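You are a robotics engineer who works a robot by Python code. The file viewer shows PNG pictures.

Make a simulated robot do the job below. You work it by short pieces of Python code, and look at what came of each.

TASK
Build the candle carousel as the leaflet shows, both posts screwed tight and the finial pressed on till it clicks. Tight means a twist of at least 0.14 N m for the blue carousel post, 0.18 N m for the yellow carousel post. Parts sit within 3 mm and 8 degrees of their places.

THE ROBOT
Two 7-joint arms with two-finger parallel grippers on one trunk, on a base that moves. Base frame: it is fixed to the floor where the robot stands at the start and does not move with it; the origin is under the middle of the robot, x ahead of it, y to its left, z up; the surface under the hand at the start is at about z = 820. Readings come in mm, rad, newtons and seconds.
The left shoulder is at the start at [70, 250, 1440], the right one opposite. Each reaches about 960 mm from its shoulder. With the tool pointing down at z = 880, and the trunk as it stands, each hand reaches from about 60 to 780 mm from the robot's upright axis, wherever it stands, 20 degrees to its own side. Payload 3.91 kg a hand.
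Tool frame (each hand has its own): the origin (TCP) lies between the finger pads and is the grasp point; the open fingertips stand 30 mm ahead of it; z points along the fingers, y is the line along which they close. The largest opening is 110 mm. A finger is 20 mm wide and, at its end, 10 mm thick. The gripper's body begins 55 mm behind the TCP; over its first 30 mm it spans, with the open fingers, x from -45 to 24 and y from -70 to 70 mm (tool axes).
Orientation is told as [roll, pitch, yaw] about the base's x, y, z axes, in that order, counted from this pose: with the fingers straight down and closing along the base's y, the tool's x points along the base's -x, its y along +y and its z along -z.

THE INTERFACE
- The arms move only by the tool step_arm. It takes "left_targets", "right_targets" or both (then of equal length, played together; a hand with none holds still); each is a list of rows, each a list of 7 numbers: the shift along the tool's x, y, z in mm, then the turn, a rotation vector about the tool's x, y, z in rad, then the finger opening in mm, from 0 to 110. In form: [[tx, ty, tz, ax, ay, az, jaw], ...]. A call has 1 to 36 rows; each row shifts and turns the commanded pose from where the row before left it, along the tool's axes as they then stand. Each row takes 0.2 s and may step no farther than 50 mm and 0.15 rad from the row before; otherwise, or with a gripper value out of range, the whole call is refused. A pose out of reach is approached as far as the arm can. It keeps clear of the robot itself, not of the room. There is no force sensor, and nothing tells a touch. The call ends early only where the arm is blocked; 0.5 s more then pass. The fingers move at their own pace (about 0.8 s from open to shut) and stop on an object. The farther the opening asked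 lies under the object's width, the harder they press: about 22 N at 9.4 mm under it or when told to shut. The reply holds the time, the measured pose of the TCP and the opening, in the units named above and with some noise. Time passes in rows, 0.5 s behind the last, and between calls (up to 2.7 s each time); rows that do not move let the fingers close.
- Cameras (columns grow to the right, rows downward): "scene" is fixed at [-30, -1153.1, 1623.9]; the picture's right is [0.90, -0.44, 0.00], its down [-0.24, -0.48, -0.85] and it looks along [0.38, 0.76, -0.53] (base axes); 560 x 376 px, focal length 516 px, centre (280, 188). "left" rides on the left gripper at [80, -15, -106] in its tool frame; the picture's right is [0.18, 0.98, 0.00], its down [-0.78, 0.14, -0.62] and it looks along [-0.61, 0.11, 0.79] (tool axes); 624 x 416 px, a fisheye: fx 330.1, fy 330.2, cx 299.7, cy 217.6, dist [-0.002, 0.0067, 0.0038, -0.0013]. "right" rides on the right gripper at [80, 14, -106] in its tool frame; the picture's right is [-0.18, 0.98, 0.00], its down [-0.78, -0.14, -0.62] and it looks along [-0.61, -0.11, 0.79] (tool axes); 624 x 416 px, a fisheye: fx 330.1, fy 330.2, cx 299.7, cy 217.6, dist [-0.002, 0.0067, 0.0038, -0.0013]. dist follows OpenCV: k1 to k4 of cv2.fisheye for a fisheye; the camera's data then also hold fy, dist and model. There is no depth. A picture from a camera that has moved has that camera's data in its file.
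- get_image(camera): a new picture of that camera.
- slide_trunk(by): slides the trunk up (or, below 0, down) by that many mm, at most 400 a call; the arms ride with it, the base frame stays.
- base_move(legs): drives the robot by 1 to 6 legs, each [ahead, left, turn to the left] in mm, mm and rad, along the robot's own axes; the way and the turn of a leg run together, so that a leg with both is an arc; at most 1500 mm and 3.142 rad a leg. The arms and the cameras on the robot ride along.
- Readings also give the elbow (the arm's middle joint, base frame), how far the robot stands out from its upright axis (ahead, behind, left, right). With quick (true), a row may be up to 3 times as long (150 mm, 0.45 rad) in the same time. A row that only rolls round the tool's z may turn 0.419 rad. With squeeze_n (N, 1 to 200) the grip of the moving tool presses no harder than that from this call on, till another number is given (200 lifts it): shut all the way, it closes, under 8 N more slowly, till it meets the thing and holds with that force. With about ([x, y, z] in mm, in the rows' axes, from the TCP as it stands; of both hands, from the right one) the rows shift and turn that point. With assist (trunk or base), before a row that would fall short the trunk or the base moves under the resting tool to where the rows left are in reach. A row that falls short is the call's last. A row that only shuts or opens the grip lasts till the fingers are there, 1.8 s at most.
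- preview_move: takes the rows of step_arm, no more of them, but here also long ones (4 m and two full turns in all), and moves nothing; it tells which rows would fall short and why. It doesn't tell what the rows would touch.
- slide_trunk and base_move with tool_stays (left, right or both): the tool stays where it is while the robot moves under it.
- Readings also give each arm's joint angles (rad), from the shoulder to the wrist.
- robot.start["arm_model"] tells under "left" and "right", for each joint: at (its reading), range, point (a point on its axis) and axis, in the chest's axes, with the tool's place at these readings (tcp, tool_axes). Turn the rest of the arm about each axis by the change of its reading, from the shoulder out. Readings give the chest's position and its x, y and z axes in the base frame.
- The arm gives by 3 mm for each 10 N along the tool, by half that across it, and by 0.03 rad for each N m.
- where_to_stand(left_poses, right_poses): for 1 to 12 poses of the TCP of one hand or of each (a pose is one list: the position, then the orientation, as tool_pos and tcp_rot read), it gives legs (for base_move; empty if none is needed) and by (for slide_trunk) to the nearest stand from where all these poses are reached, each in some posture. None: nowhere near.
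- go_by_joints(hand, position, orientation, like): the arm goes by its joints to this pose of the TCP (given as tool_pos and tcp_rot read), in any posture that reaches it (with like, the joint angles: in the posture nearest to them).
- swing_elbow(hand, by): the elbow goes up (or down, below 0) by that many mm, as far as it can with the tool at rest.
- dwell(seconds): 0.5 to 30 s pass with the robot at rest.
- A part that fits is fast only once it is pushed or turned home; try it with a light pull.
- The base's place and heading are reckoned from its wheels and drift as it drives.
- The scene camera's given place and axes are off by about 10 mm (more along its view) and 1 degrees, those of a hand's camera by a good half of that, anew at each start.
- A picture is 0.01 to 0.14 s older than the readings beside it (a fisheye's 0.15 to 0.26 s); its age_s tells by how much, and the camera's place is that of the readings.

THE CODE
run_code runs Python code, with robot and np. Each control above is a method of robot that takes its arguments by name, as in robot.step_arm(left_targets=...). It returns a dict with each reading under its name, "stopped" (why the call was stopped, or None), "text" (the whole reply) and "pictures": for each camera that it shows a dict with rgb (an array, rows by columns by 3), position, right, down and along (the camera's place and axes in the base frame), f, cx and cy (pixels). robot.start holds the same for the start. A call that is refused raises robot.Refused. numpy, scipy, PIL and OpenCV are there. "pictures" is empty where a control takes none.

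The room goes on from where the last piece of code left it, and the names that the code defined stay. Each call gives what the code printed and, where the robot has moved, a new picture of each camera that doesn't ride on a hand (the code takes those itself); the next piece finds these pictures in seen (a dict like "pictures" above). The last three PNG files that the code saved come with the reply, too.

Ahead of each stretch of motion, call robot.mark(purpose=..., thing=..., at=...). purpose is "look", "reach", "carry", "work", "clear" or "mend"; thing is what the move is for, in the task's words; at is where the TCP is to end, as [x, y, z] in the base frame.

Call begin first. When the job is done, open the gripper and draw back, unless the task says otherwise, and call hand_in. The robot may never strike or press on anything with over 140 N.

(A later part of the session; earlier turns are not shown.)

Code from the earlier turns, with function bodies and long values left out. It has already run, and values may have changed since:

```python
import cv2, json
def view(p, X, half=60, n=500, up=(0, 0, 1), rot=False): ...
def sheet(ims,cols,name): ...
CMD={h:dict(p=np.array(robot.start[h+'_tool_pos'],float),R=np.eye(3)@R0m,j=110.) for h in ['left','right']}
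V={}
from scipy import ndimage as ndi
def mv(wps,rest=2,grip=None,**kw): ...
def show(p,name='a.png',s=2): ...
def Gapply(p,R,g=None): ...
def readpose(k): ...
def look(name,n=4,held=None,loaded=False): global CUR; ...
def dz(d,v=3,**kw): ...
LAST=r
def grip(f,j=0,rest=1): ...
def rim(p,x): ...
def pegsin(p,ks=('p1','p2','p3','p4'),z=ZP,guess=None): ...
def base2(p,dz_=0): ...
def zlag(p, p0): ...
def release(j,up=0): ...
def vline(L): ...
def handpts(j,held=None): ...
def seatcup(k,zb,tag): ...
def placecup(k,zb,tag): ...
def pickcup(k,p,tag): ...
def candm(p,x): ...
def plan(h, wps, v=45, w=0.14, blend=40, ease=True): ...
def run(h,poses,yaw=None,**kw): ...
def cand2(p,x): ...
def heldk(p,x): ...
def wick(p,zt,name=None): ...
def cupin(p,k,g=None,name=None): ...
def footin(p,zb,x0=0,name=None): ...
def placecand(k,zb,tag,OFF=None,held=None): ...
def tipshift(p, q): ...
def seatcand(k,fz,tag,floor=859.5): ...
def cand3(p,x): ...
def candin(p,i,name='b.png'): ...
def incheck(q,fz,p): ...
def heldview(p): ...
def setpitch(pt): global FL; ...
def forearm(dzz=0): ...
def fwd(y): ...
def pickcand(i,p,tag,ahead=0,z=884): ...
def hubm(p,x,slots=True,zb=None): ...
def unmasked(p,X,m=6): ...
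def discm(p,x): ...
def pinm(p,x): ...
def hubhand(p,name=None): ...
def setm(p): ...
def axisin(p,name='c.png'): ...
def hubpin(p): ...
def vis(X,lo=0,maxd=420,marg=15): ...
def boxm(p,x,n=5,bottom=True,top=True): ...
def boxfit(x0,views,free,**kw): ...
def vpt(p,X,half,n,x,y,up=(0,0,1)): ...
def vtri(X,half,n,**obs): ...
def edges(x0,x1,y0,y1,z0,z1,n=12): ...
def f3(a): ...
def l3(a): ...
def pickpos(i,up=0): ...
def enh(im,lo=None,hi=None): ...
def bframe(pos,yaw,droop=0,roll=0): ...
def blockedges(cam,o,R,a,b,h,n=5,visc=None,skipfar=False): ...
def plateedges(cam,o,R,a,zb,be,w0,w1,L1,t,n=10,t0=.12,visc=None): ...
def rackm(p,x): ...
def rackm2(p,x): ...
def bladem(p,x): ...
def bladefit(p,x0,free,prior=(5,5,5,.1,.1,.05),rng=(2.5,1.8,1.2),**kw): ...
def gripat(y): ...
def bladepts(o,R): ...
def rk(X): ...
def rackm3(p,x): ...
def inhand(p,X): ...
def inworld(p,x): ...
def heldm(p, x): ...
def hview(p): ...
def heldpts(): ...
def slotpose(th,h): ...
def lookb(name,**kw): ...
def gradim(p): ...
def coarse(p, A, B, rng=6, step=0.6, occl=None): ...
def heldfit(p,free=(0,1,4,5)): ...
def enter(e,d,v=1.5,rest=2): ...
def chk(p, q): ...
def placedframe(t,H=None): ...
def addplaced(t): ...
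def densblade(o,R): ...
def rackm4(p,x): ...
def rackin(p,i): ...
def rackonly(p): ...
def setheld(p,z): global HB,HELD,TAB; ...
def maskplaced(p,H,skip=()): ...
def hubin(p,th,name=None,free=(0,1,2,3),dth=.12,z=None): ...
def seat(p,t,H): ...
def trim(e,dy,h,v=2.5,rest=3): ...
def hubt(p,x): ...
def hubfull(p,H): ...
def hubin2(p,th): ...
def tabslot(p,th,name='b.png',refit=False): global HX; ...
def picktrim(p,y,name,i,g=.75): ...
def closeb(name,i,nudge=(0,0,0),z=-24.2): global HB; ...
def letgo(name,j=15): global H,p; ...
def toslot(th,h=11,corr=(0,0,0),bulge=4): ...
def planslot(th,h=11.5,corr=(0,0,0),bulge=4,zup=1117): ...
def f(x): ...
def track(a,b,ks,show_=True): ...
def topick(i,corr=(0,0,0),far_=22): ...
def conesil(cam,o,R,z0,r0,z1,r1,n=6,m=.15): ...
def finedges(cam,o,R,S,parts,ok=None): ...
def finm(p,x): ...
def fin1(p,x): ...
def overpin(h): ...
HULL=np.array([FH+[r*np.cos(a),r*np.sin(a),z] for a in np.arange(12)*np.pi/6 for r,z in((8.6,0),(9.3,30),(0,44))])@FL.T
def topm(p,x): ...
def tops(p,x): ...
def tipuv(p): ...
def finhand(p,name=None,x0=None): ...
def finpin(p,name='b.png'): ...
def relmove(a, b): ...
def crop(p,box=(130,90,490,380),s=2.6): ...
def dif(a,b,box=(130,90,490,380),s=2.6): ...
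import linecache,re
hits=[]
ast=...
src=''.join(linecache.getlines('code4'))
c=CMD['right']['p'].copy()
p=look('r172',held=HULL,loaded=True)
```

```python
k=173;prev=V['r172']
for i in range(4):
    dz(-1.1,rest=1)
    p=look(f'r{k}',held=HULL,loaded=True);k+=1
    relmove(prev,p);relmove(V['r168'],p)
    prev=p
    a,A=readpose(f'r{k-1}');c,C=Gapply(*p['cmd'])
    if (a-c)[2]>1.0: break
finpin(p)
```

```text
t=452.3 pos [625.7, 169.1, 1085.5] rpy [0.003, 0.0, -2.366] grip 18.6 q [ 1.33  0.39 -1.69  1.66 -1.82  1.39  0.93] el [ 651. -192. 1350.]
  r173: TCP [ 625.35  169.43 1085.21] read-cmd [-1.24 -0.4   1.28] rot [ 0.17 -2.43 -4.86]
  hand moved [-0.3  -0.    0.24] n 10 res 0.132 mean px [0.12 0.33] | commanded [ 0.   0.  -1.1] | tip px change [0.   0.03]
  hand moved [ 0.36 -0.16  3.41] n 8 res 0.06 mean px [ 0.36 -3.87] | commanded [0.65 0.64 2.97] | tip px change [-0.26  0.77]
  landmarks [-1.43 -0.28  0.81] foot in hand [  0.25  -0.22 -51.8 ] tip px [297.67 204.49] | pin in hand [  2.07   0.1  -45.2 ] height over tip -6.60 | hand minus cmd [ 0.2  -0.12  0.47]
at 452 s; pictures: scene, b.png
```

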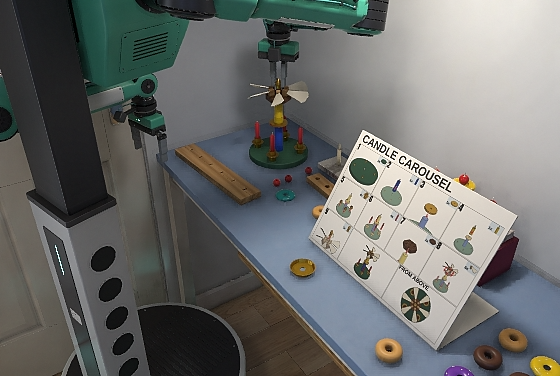

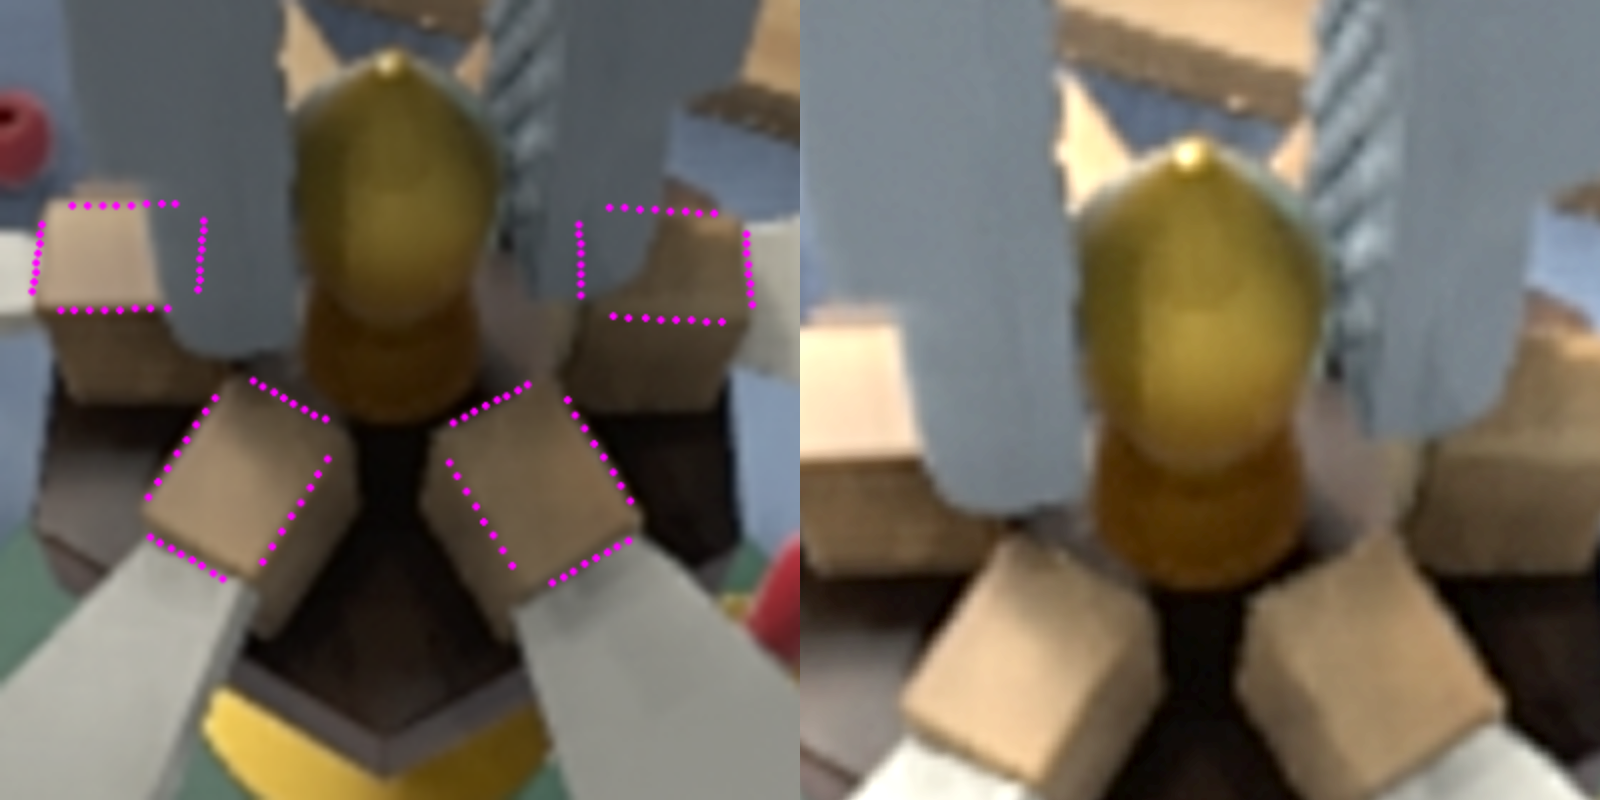

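```python
dz(-1.1,rest=2,squeeze_n=200)
p=look('r174',held=HULL,loaded=True)
relmove(V['r173'],p);relmove(V['r168'],p)
finpin(p,name=None)
```

```text
t=453.0 pos [626.6, 168.2, 1082.1] rpy [0.005, 0.0, -2.366] grip 17.5 q [ 1.32  0.39 -1.69  1.66 -1.83  1.38  0.93] el [ 655. -192. 1348.]
  r174: TCP [ 625.36  168.8  1082.53] read-cmd [-1.22 -1.03 -0.31] rot [-0.51 -2.86 -5.1 ]
  hand moved [ 0.39 -0.34 -1.99] n 10 res 0.133 mean px [0.38 0.88] | commanded [ 0.   0.  -1.1] | tip px change [0.08 0.02]
  hand moved [ 0.69 -0.48  1.5 ] n 8 res 0.099 mean px [ 0.76 -2.62] | commanded [0.65 0.64 1.87] | tip px change [-0.18  0.8 ]
  landmarks [-0.81 -0.86  0.29] foot in hand [  0.32  -0.17 -51.8 ] tip px [297.74 204.51] | pin in hand [  1.59   0.47 -43.04] height over tip -8.76 | hand minus cmd [-0.42 -0.17 -0.59]
at 453 s; pictures: scene
```

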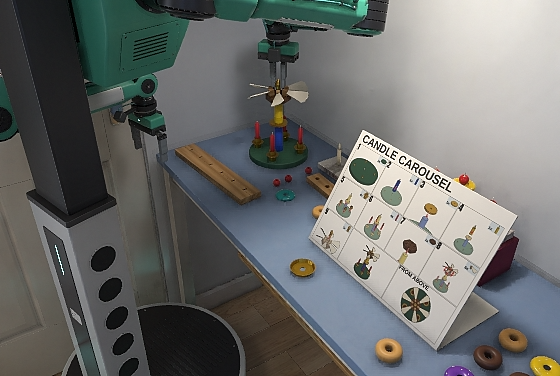

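```python
k=175;prev=V['r174']
for i in range(4):
    dz(-1.1,rest=1)
    p=look(f'r{k}',held=HULL,loaded=True);k+=1
    relmove(prev,p);relmove(V['r168'],p)
    prev=p
    a,A=readpose(f'r{k-1}');c,C=Gapply(*p['cmd'])
    if (a-c)[2]>2.0: break
finpin(p)
```

```text
t=453.5 pos [626.8, 168.4, 1081.6] rpy [0.001, -0.001, -2.364] grip 17.5 q [ 1.32  0.39 -1.69  1.66 -1.83  1.38  0.93] el [ 653. -192. 1346.]
  r175: TCP [ 625.8   168.93 1081.8 ] read-cmd [-0.79 -0.9   0.07] rot [ 0.19 -1.75 -3.67]
  hand moved [-0.11  0.01 -0.43] n 8 res 0.088 mean px [0.  0.6] | commanded [ 0.   0.  -1.1] | tip px change [0.11 0.02]
  hand moved [ 0.58 -0.47  1.07] n 8 res 0.089 mean px [ 0.76 -1.97] | commanded [0.65 0.64 0.77] | tip px change [-0.06  0.82]
t=454.0 pos [625.5, 169.4, 1082.4] rpy [0.001, 0.0, -2.364] grip 17.5 q [ 1.32  0.39 -1.69  1.66 -1.83  1.38  0.93] el [ 652. -192. 1349.]
  r176: TCP [ 625.12  169.29 1082.16] read-cmd [-1.46 -0.53  1.53] rot [ 1.15 -2.29 -3.62]
  hand moved [ 0.1  -0.03 -0.32] n 8 res 0.051 mean px [0.   0.09] | commanded [ 0.   0.  -1.1] | tip px change [-0.21 -0.01]
  hand moved [ 0.58 -0.5   0.91] n 8 res 0.135 mean px [ 0.79 -1.88] | commanded [ 0.65  0.64 -0.33] | tip px change [-0.28  0.8 ]
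t=454.5 pos [626.3, 168.7, 1081.8] rpy [0.001, -0.001, -2.364] grip 17.5 q [ 1.32  0.39 -1.69  1.66 -1.83  1.38  0.93] el [ 652. -191. 1348.]
  r177: TCP [ 626.61  168.94 1081.1 ] read-cmd [ 0.02 -0.89  1.57] rot [ 0.03 -1.03 -4.03]
  hand moved [-0.05  0.49 -0.82] n 9 res 0.068 mean px [-0.94  1.03] | commanded [ 0.   0.  -1.1] | tip px change [ 0.37 -0.2 ]
  hand moved [ 0.54 -0.02 -0.03] n 8 res 0.109 mean px [-0.16 -0.79] | commanded [ 0.65  0.64 -1.43] | tip px change [0.09 0.6 ]
t=455.1 pos [626.3, 168.6, 1081.8] rpy [0.001, 0.0, -2.364] grip 17.5 q [ 1.32  0.39 -1.69  1.66 -1.83  1.38  0.93] el [ 653. -191. 1347.]
  r178: TCP [ 626.62  168.87 1081.08] read-cmd [ 0.04 -0.95  2.65] rot [ 0.64 -1.52 -4.06]
  hand moved [-0.24  0.02  0.28] n 8 res 0.062 mean px [0.08 0.2 ] | commanded [ 0.   0.  -1.1] | tip px change [-0.06 -0.1 ]
  hand moved [ 0.35 -0.01  0.17] n 8 res 0.074 mean px [-0.1 -0.6] | commanded [ 0.65  0.64 -2.53] | tip px change [0.04 0.5 ]
  landmarks [-0.29 -0.61  0.19] foot in hand [  0.49  -0.25 -51.8 ] tip px [297.96 204.21] | pin in hand [  1.98  -0.11 -41.7 ] height over tip -10.11 | hand minus cmd [ 0.33 -0.35  2.46]
at 455 s; pictures: scene, b.png
```

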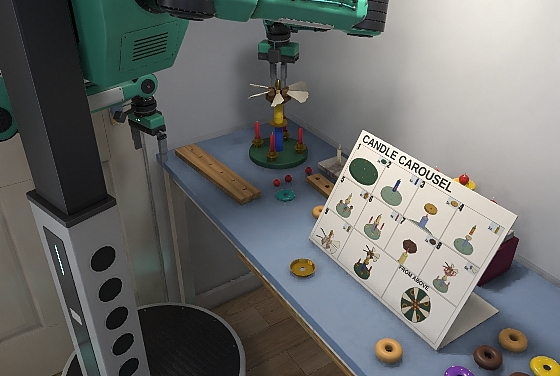

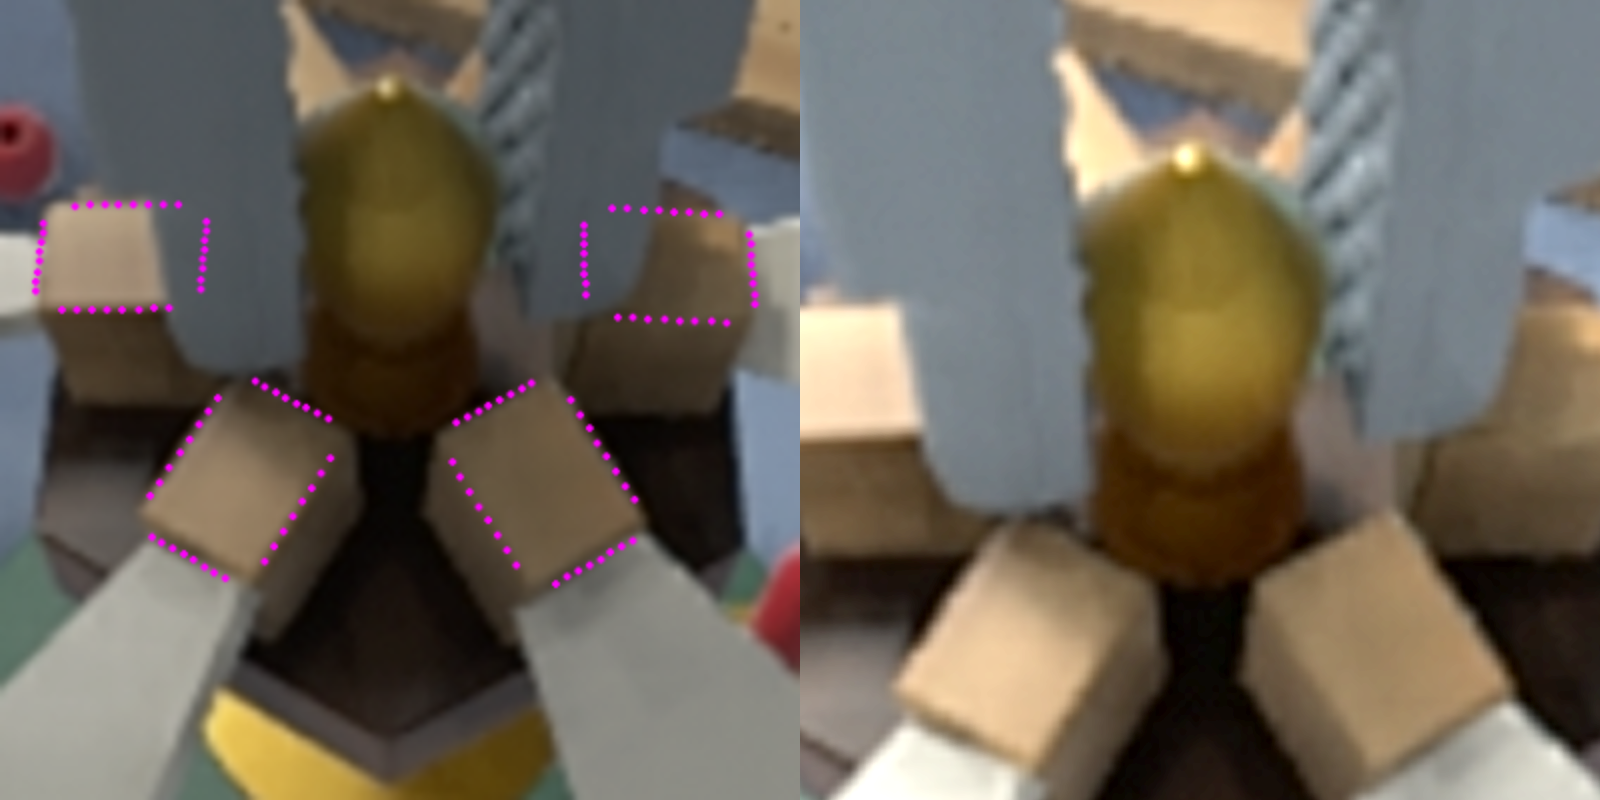

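```python
prev=V['r178'];k=179
for d in(-5,-3.3):
    dz(d,v=2.5,rest=2)
    p=look(f'r{k}',held=HULL,loaded=True);k+=1
    relmove(prev,p);relmove(V['r168'],p);prev=p
    if tipuv(p)[1]>205.2: print('slip');break
finpin(p)
```

```text
t=456.0 pos [626.2, 169.0, 1081.7] rpy [0.003, 0.003, -2.364] grip 17.5 q [ 1.32  0.39 -1.69  1.65 -1.83  1.38  0.93] el [ 654. -191. 1346.]
  r179: TCP [ 625.63  169.79 1081.64] read-cmd [-0.95 -0.02  8.2 ] rot [ 1.13 -3.87 -4.12]
  hand moved [ 0.01 -0.   -0.06] n 8 res 0.046 mean px [-0.    0.04] | commanded [ 0.  0. -5.] | tip px change [0.16 0.  ]
  hand moved [ 0.37 -0.01  0.06] n 8 res 0.084 mean px [-0.11 -0.52] | commanded [ 0.65  0.64 -7.53] | tip px change [0.2 0.5]
t=456.9 pos [626.5, 170.1, 1080.2] rpy [0.003, 0.003, -2.367] grip 17.5 q [ 1.32  0.39 -1.69  1.65 -1.83  1.38  0.93] el [ 652. -194. 1344.]
  r180: TCP [ 626.58  170.16 1079.59] read-cmd [0.01 0.35 9.46] rot [ 2.25 -5.33 -5.65]
  hand moved [-0.32 -0.   -1.81] n 9 res 0.13 mean px [0.05 2.02] | commanded [ 0.   0.  -3.3] | tip px change [-0.29  1.9 ]
  hand moved [ 0.03 -0.03 -1.65] n 8 res 0.2 mean px [-0.17  1.28] | commanded [  0.65   0.64 -10.83] | tip px change [-0.09  2.4 ]
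slip
  landmarks [-0.43  0.47  0.48] foot in hand [  2.03  -0.68 -51.8 ] tip px [297.83 206.11] | pin in hand [  2.36  -0.08 -39.9 ] height over tip -11.90 | hand minus cmd [ 0.44 -0.12  8.98]
at 457 s; pictures: scene, b.png
```

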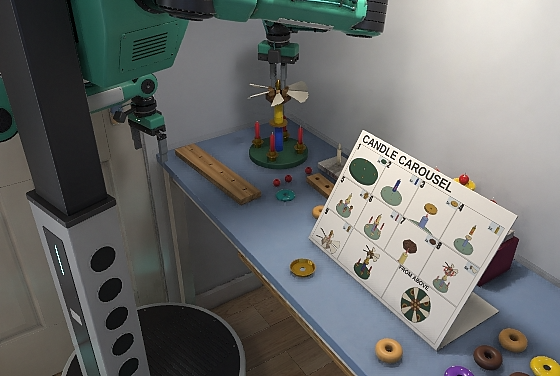

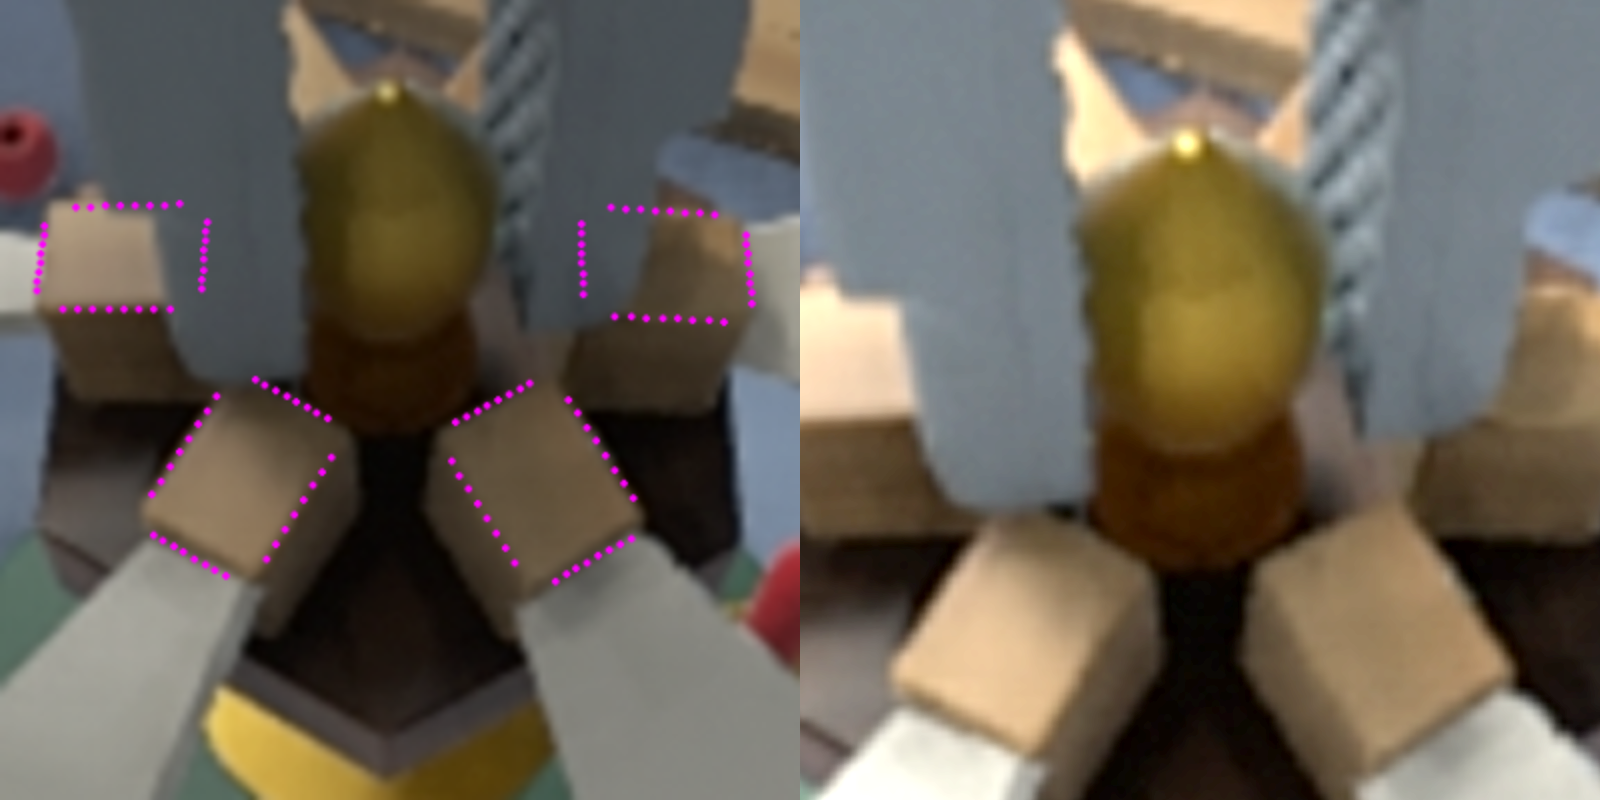

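```python
def cr2(p,box=(130,90,490,300),s=2.6):
    x0,y0,x1,y1=box
    return cv2.resize(np.clip(p['rgbf'][y0:y1,x0:x1]*1.4,0,255).astype(np.uint8),None,fx=s,fy=s,interpolation=cv2.INTER_CUBIC)
def vv(p,half=110,n=950): return enh(view(p,np.array([626,168.3,1045.]),half,n))
sheet([cr2(V['r179']),cr2(V['r180']),dif(V['r179'],V['r180'],box=(130,90,490,300)),dif(V['r176'],V['r177'],box=(130,90,490,300))],2,'a.png')
sheet([cr2(V['r179'],(235,120,365,220),7),cr2(V['r180'],(235,120,365,220),7)],2,'b.png')
```

```text
at 457 s; pictures: a.png, b.png
```

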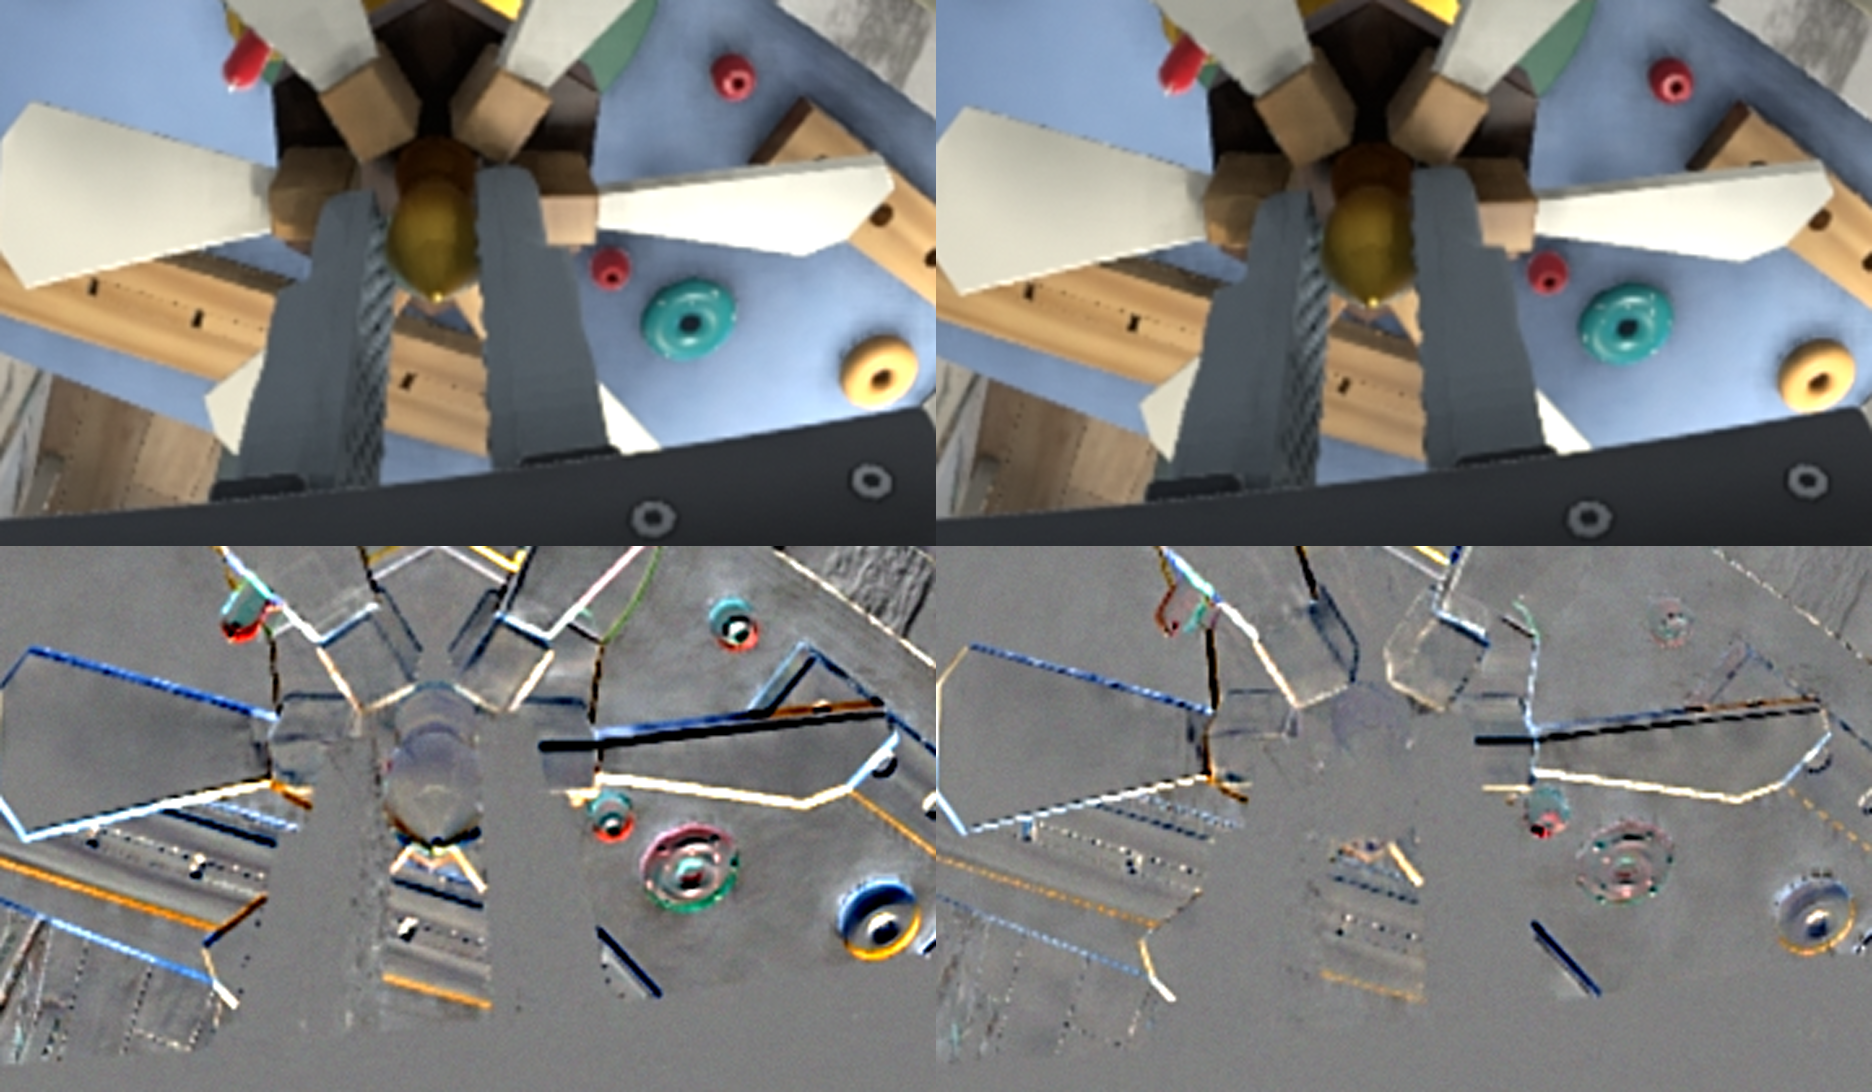

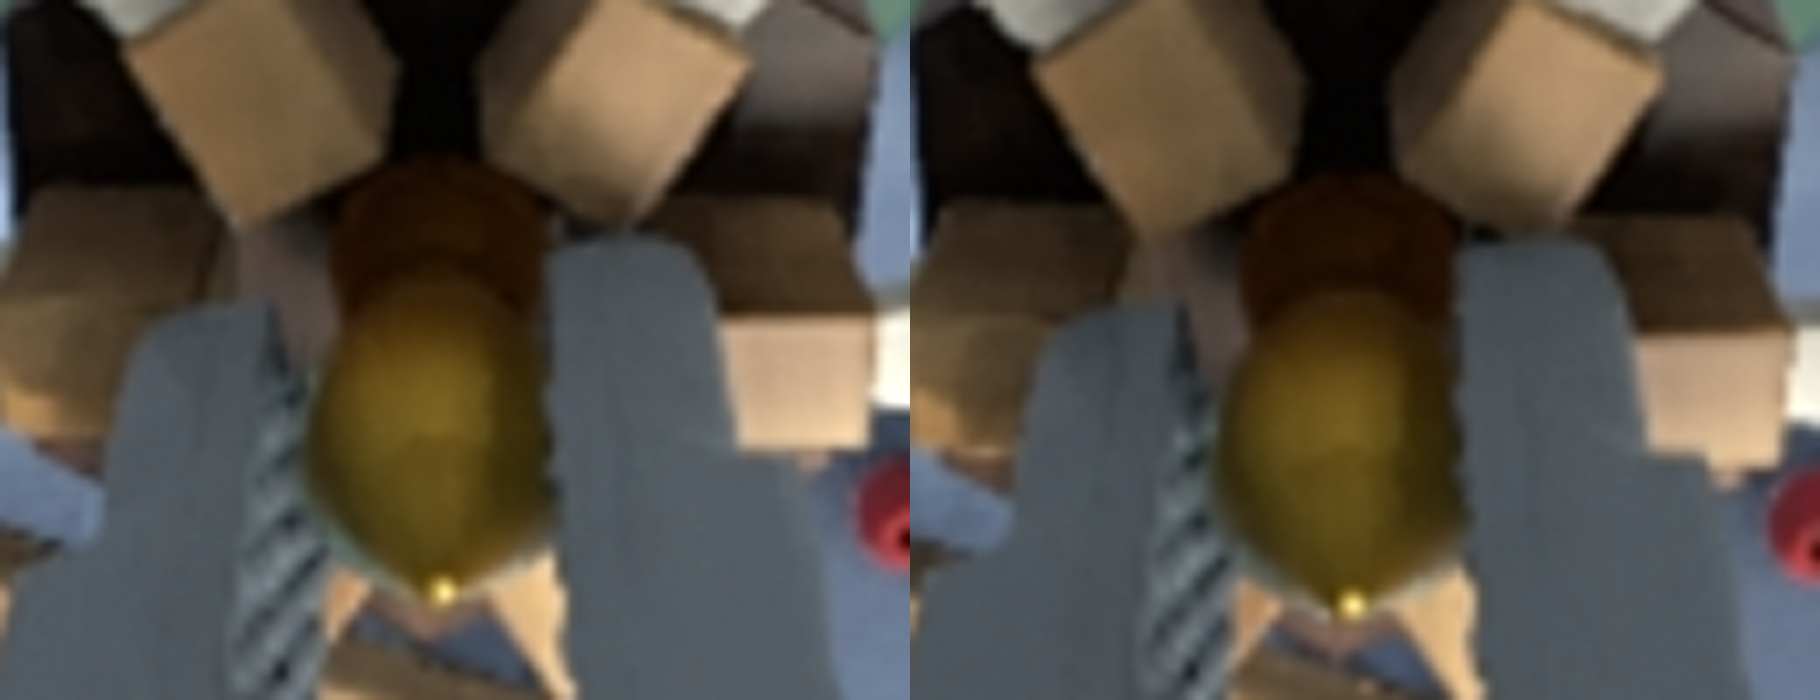

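```python
dz(8.6,v=4.5,rest=1)
grip(3,rest=2)
p=look('r181',held=HULL,loaded=True)
relmove(V['r180'],p);relmove(V['r168'],p)
finpin(p,name=None)
```

```text
t=457.6 pos [626.7, 170.1, 1080.2] rpy [0.002, 0.001, -2.367] grip 17.5 q [ 1.32  0.39 -1.69  1.66 -1.83  1.38  0.93] el [ 653. -194. 1346.]
t=458.3 pos [626.5, 170.0, 1080.1] rpy [0.006, -0.007, -2.368] grip 18.7 q [ 1.32  0.39 -1.69  1.65 -1.83  1.39  0.93] el [ 654. -194. 1347.]
  r181: TCP [ 625.68  169.73 1079.64] read-cmd [-0.9  -0.09  0.9 ] rot [-6.1  -0.26 -5.73]
  hand moved [ 0.13  0.05 -0.16] n 6 res 0.134 mean px [-0.16 -0.1 ] | commanded [0.  0.  8.6] | tip px change [0.16 0.08]
  hand moved [ 0.17 -0.02 -1.92] n 8 res 0.291 mean px [-0.39  1.23] | commanded [ 0.65  0.64 -2.23] | tip px change [0.07 2.48]
  landmarks [-1.43 -0.12  0.64] foot in hand [  1.69  -0.59 -51.8 ] tip px [297.99 206.19] | pin in hand [  2.17  -0.13 -39.81] height over tip -12.00 | hand minus cmd [0.53 0.03 0.26]
at 458 s; pictures: scene
```

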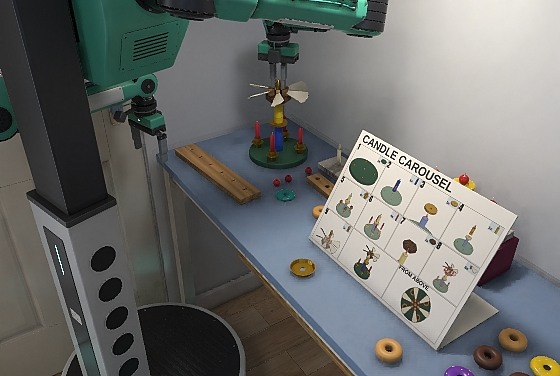

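```python
dz(5.5,v=1.4,rest=2)
p=look('r182',held=HULL,loaded=True)
relmove(V['r181'],p);relmove(V['r168'],p)
sheet([cr2(V['r181'],(235,120,365,220),7),cr2(V['r182'],(235,120,365,220),7)],2,'b.png')
```

```text
t=459.6 pos [626.2, 169.1, 1083.7] rpy [0.002, -0.005, -2.365] grip 19.0 q [ 1.32  0.39 -1.69  1.66 -1.82  1.39  0.93] el [ 655. -191. 1346.]
  r182: TCP [ 626.24  169.27 1083.34] read-cmd [-0.35 -0.56 -0.89] rot [-3.2   1.11 -3.6 ]
  hand moved [ 0.23 -0.08  5.14] n 8 res 0.19 mean px [ 0.39 -4.45] | commanded [0.  0.  5.5] | tip px change [-0.04 -6.78]
  hand moved [ 0.47 -0.04  2.92] n 8 res 0.109 mean px [ 0.13 -3.23] | commanded [0.65 0.64 3.27] | tip px change [ 0.02 -4.31]
at 460 s; pictures: scene, b.png
```

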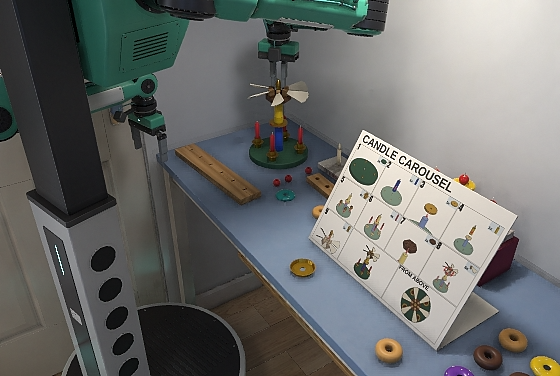

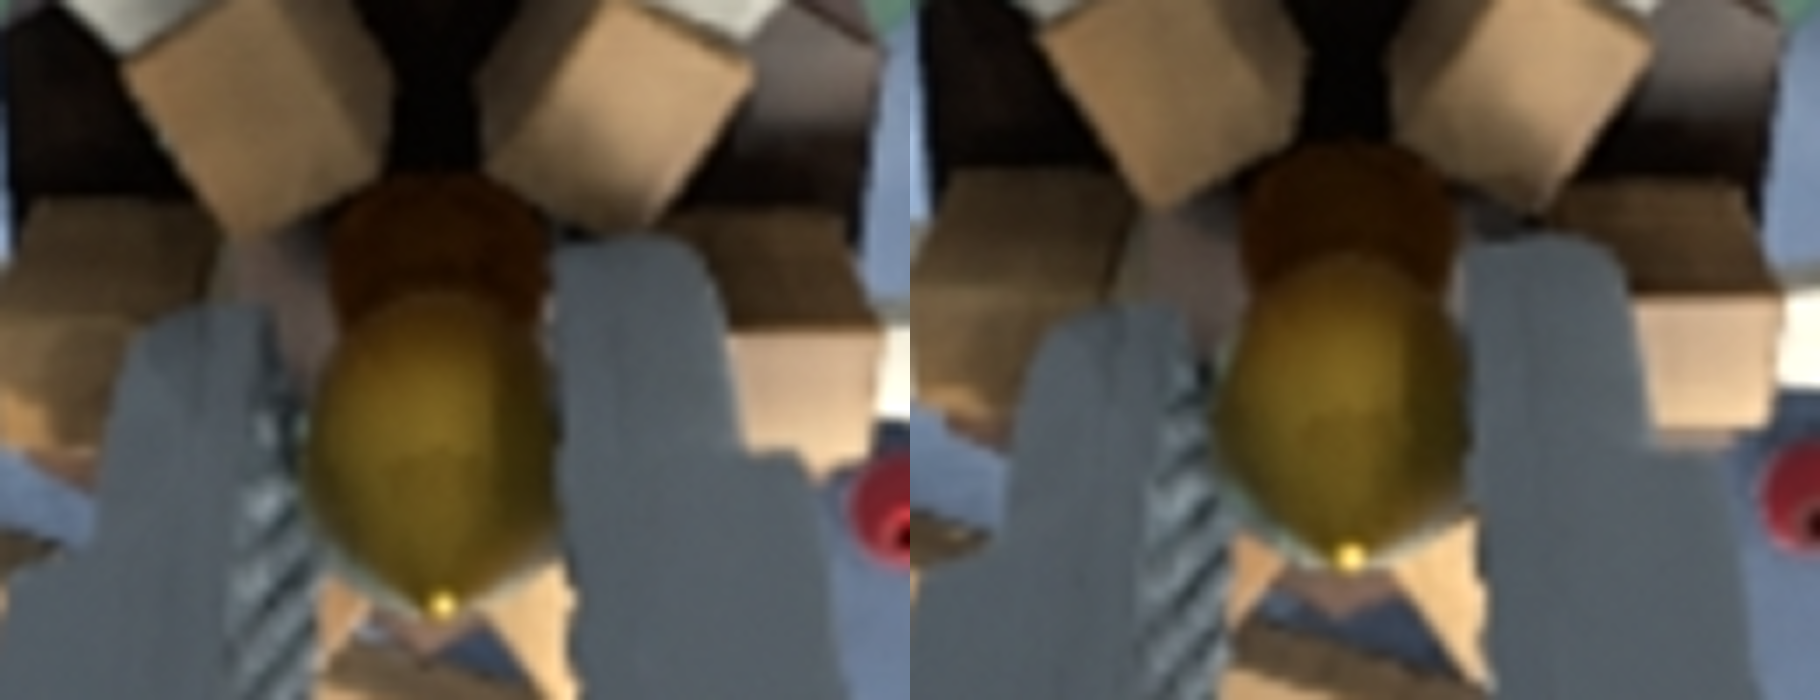

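```python
def edge_u(p,v0,v1,u0,u1):
    # sub-pixel column of the strongest colour edge, per row
    w=p['rgbf'][v0:v1,u0:u1].astype(float);g=np.linalg.norm(np.diff(w,axis=1),axis=2)
    out=[]
    for r in g:
        i=r.argmax();a=max(i-1,0);b=min(i+2,len(r));out.append(u0+.5+(r[a:b]*np.arange(a,b)).sum()/r[a:b].sum())
    return np.array(out)
ref=V['r172']
sheet([crop(V['r172'],195,140,395,300,5,step=10,gam=.7),crop(V['r182'],195,140,395,300,5,step=10,gam=.7)],2,'a.png')
for n in ['r159','r160','r162','r163','r164','r168','r169','r170','r171','r172','r173','r174','r178','r179','r180','r181','r182']:
    p=V[n]
    L=edge_u(p,232,262,272,286);R=edge_u(p,236,264,310,324)
    print(n,p['jaw'],np.round([np.median(L-edge_u(ref,232,262,272,286)),np.median(R-edge_u(ref,236,264,310,324))],2))
```

```text
r159 18.2 [ 0.39 -0.2 ]
r160 18.2 [ 0.53 -0.19]
r162 18.2 [ 0.63 -0.19]
r163 17.9 [ 0.92 -1.05]
r164 17.9 [ 0.96 -1.05]
r168 17.9 [ 0.93 -1.04]
r169 17.9 [ 0.94 -1.08]
r170 18.6 [-0.03 -0.01]
r171 18.6 [-0.1  -0.01]
r172 18.6 [0. 0.]
r173 18.6 [0. 0.]
r174 17.5 [ 0.94 -1.05]
r178 17.5 [ 0.95 -1.07]
r179 17.5 [ 0.96 -1.09]
r180 17.5 [ 0.98 -1.03]
r181 18.7 [-0. -0.]
r182 19.0 [-0.15  0.43]
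at 460 s; pictures: a.png
```

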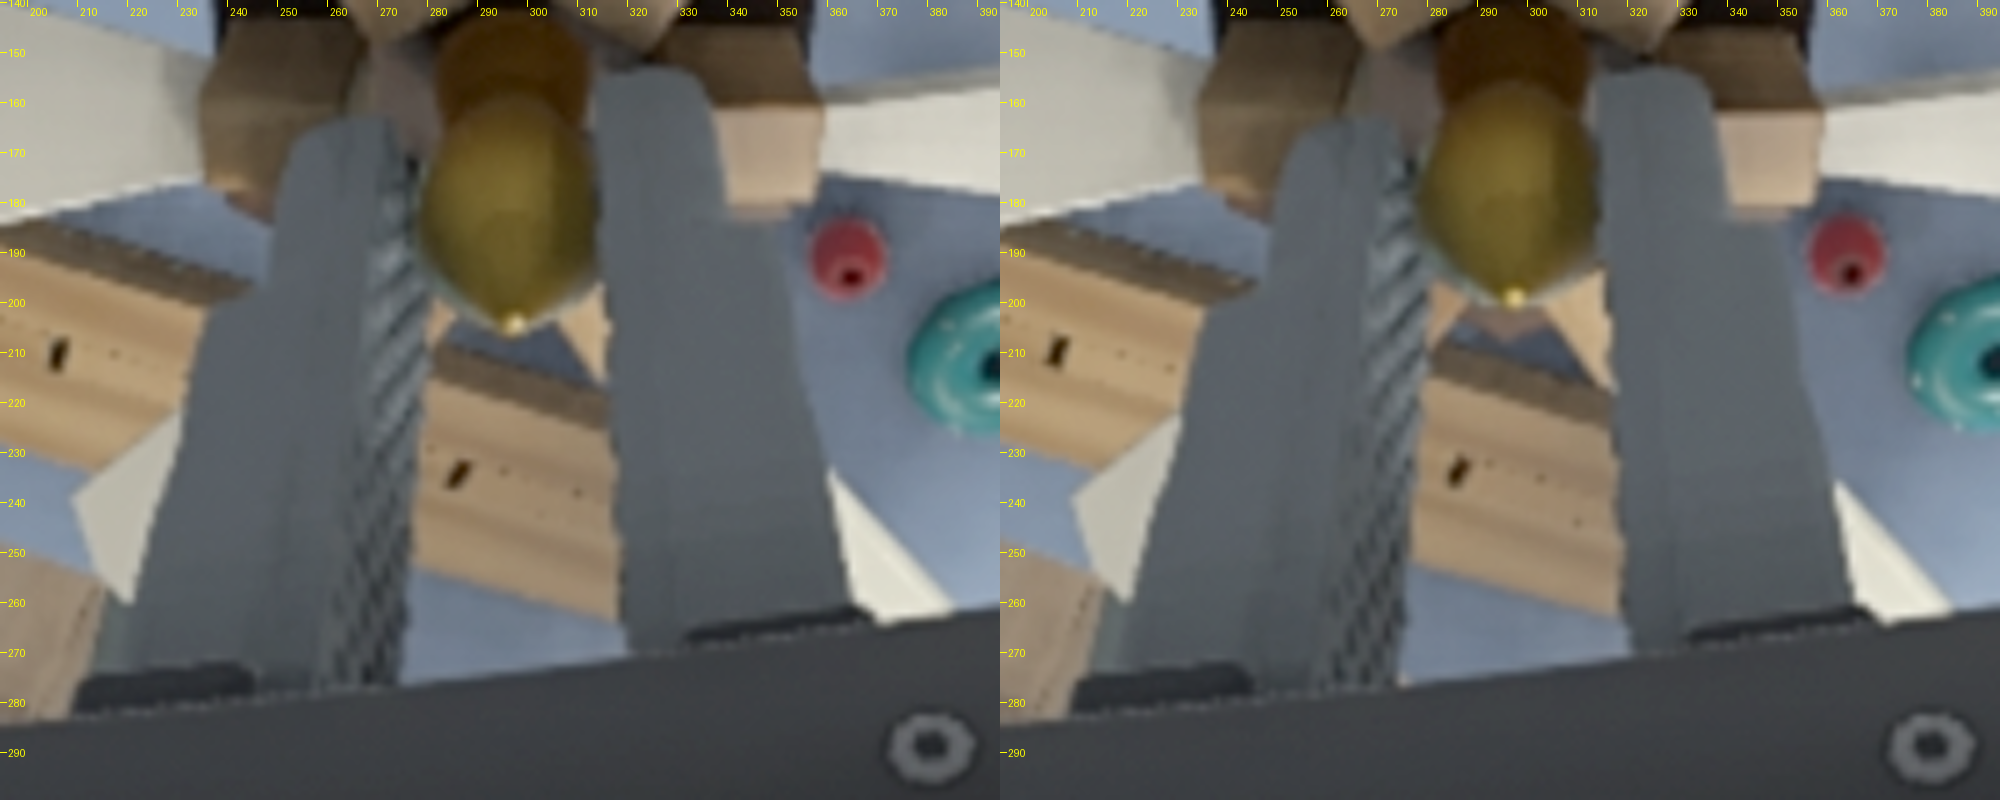

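```python
def prof_edge(p,u,v,du=3,dv=4,ch=(1,.3,-.6),sgn=1):
    us=u+np.arange(-du,du+.1,1.);vs=v+np.arange(-dv,dv+.01,.25)
    g=p['rgbf']@np.array(ch,float)
    pr=ndi.map_coordinates(g,np.meshgrid(vs,us,indexing='ij'),order=3).mean(1)
    d=sgn*np.gradient(ndi.gaussian_filter1d(pr,2));i=d.argmax();w=np.maximum(d-d.max()*.4,0)*(np.abs(np.arange(len(d))-i)<9)
    return (w*vs).sum()/w.sum()
ims=[]
for n in ['r164','r165','r167','r168','r169','r174','r175','r176','r177','r178','r179','r180','r181','r182']:
    p=V[n];dv={'r174':-2.6,'r175':-2,'r176':-1.9,'r177':-.8,'r178':-.6,'r179':-.5,'r180':1.3,'r181':1.2,'r182':-3.2,'r164':-1.6,'r165':-1.6}.get(n,0)
    f=prof_edge(p,296,143+dv,du=3);l=prof_edge(p,252,147+dv,du=6);r=prof_edge(p,342,149.5+dv,du=6);t=prof_edge(p,349,165+dv,du=4)
    print(n,np.round([f,l,r,t],2),'foot - block feet',round(f-(l+r)/2,2),' foot - block top',round(f-t,2))
    if n in('r168','r176','r181','r182'): ims.append(crop(p,230,125,370,215,7,step=10,gam=.45,marks=[(296,f),(252,l),(342,r),(349,t)]))
sheet(ims,2,'a.png')
```

```text
r164 [141.75 145.05 146.8  163.72] foot - block feet -4.18  foot - block top -21.97
r165 [141.79 145.06 146.82 163.76] foot - block feet -4.15  foot - block top -21.97
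r167 [143.11 146.83 148.69 165.44] foot - block feet -4.65  foot - block top -22.33
r168 [143.06 146.83 148.63 165.45] foot - block feet -4.67  foot - block top -22.4
r169 [142.98 147.05 148.79 165.43] foot - block feet -4.93  foot - block top -22.44
r174 [141.64 144.74 146.28 162.87] foot - block feet -3.87  foot - block top -21.23
r175 [141.71 145.02 146.64 163.64] foot - block feet -4.12  foot - block top -21.93
r176 [141.65 145.   146.81 163.79] foot - block feet -4.25  foot - block top -22.14
r177 [141.89 146.12 147.82 164.8 ] foot - block feet -5.08  foot - block top -22.91
r178 [141.89 146.17 147.84 164.93] foot - block feet -5.12  foot - block top -23.04
r179 [141.95 146.27 147.83 165.01] foot - block feet -5.09  foot - block top -23.06
r180 [144.46 148.66 150.37 167.42] foot - block feet -5.05  foot - block top -22.96
r181 [144.29 148.01 149.59 166.85] foot - block feet -4.51  foot - block top -22.56
r182 [139.88 143.59 145.45 162.12] foot - block feet -4.65  foot - block top -22.24
at 460 s; pictures: a.png
```

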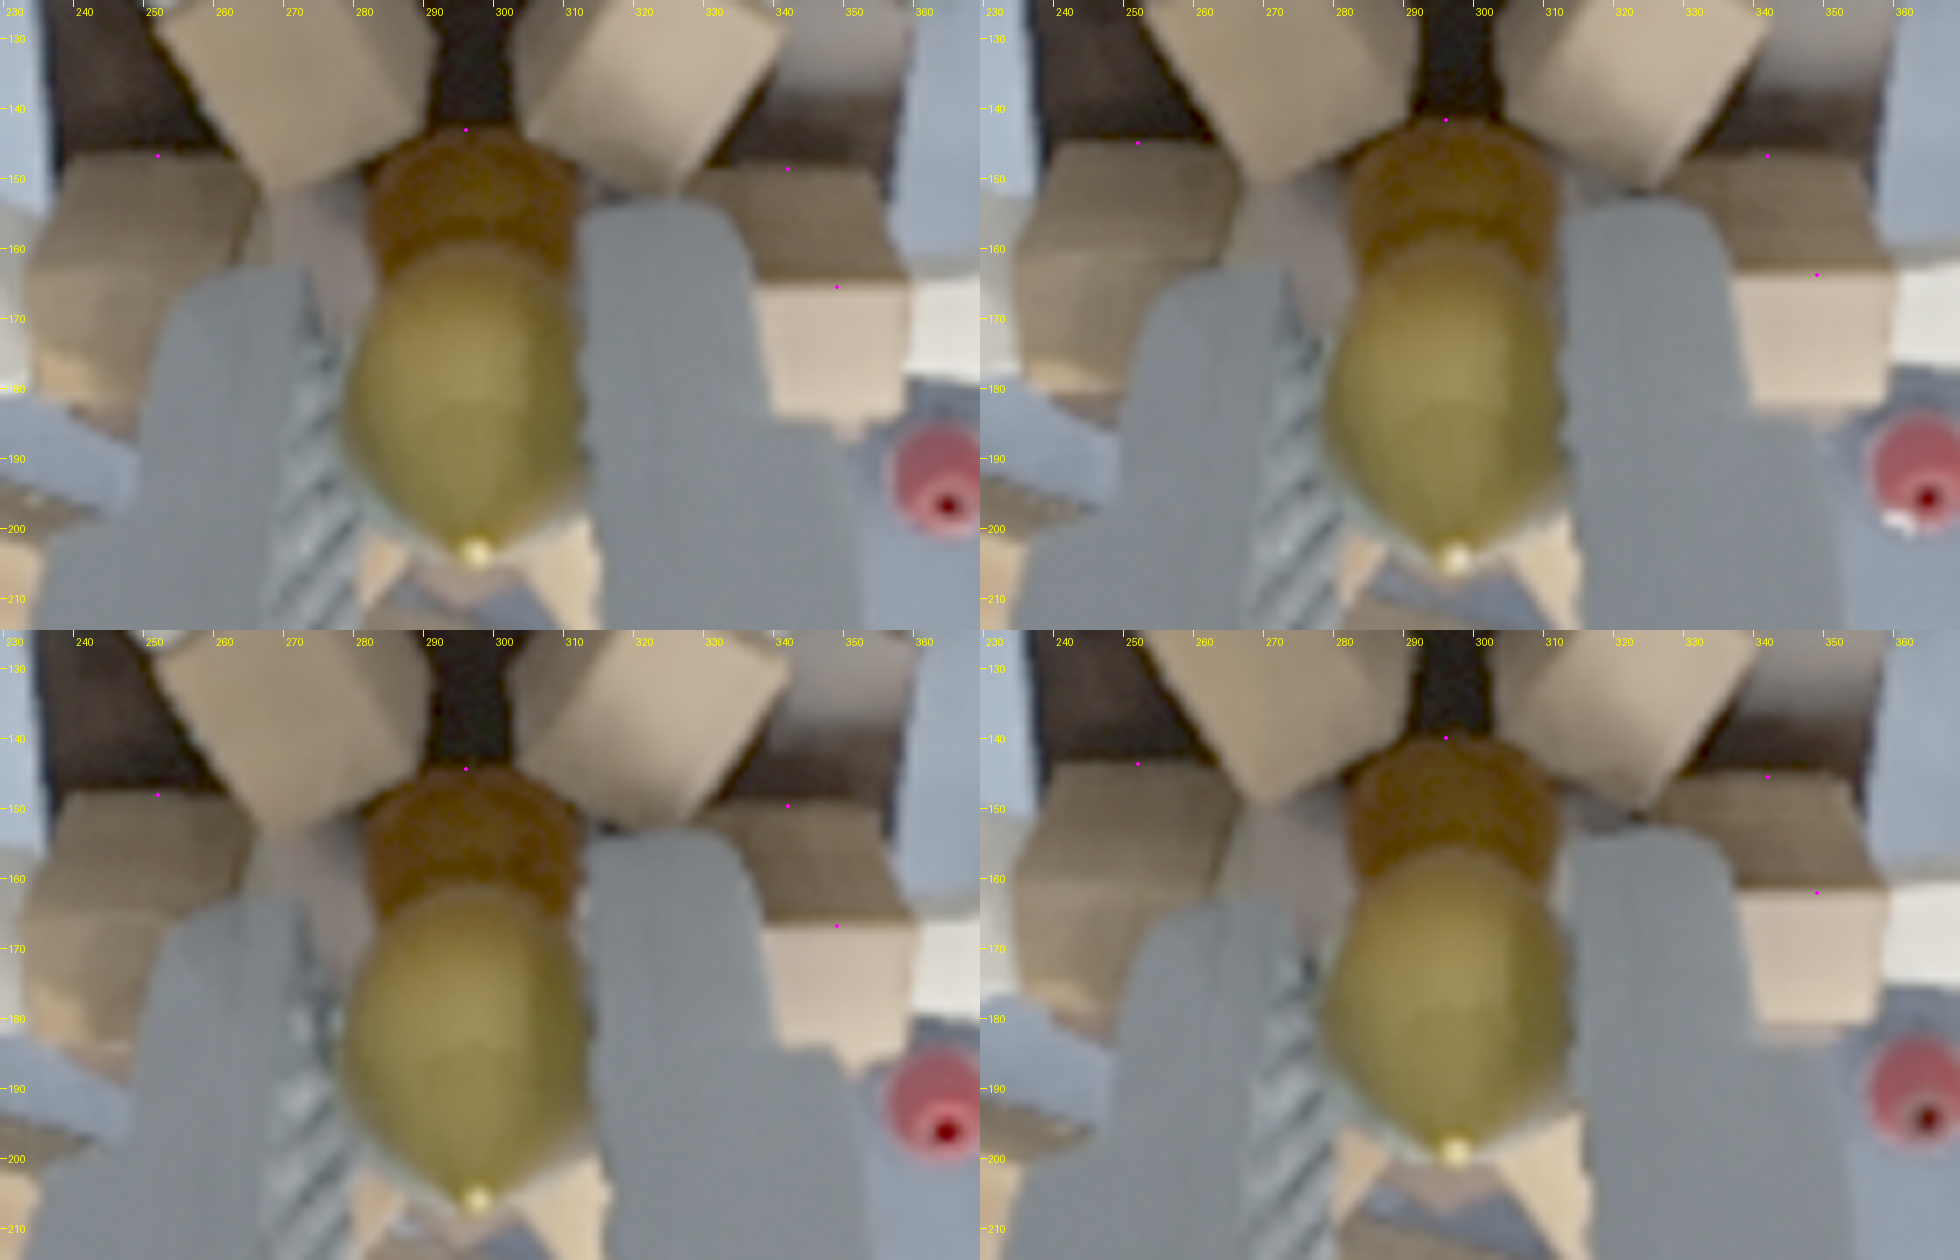

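```python
robot.mark(purpose='clear',thing='finial',at=[626,169,1150])
c=CMD['right'];run('right',[(c['p'],c['R'],32)])
print(LAST['right_grip_width'])
if LAST['right_grip_width']>26:
    c=CMD['right']['p'].copy()
    mv([(c+[0,0,30],None,40),([c[0],c[1],1152],None,70)],v=22,blend=10,rest=2,squeeze_n=200)
    p=look('r183')
    show(p,'a.png')
    sheet([enh(view(p,np.array([626,168.3,1045.]),45,950)),enh(view(p,np.array([626,168.3,1030.]),125,950))],2,'b.png')
```

```text
t=460.3 pos [627.0, 168.1, 1085.9] rpy [0.002, -0.005, -2.365] grip 31.8 q [ 1.32  0.39 -1.69  1.66 -1.82  1.39  0.93] el [ 655. -191. 1346.]
31.8
t=461.8 pos [626.6, 167.7, 1149.1] rpy [-0.002, -0.003, -2.367] grip 70.1 q [ 1.42  0.41 -1.64  1.72 -1.72  1.46  0.95] el [ 661. -201. 1387.]
  r183: TCP [ 625.88  168.51 1149.17] read-cmd [-1.07 -2.05 -0.37] rot [ 1.75  2.55 -5.45]
at 462 s; pictures: scene, a.png, b.png
```

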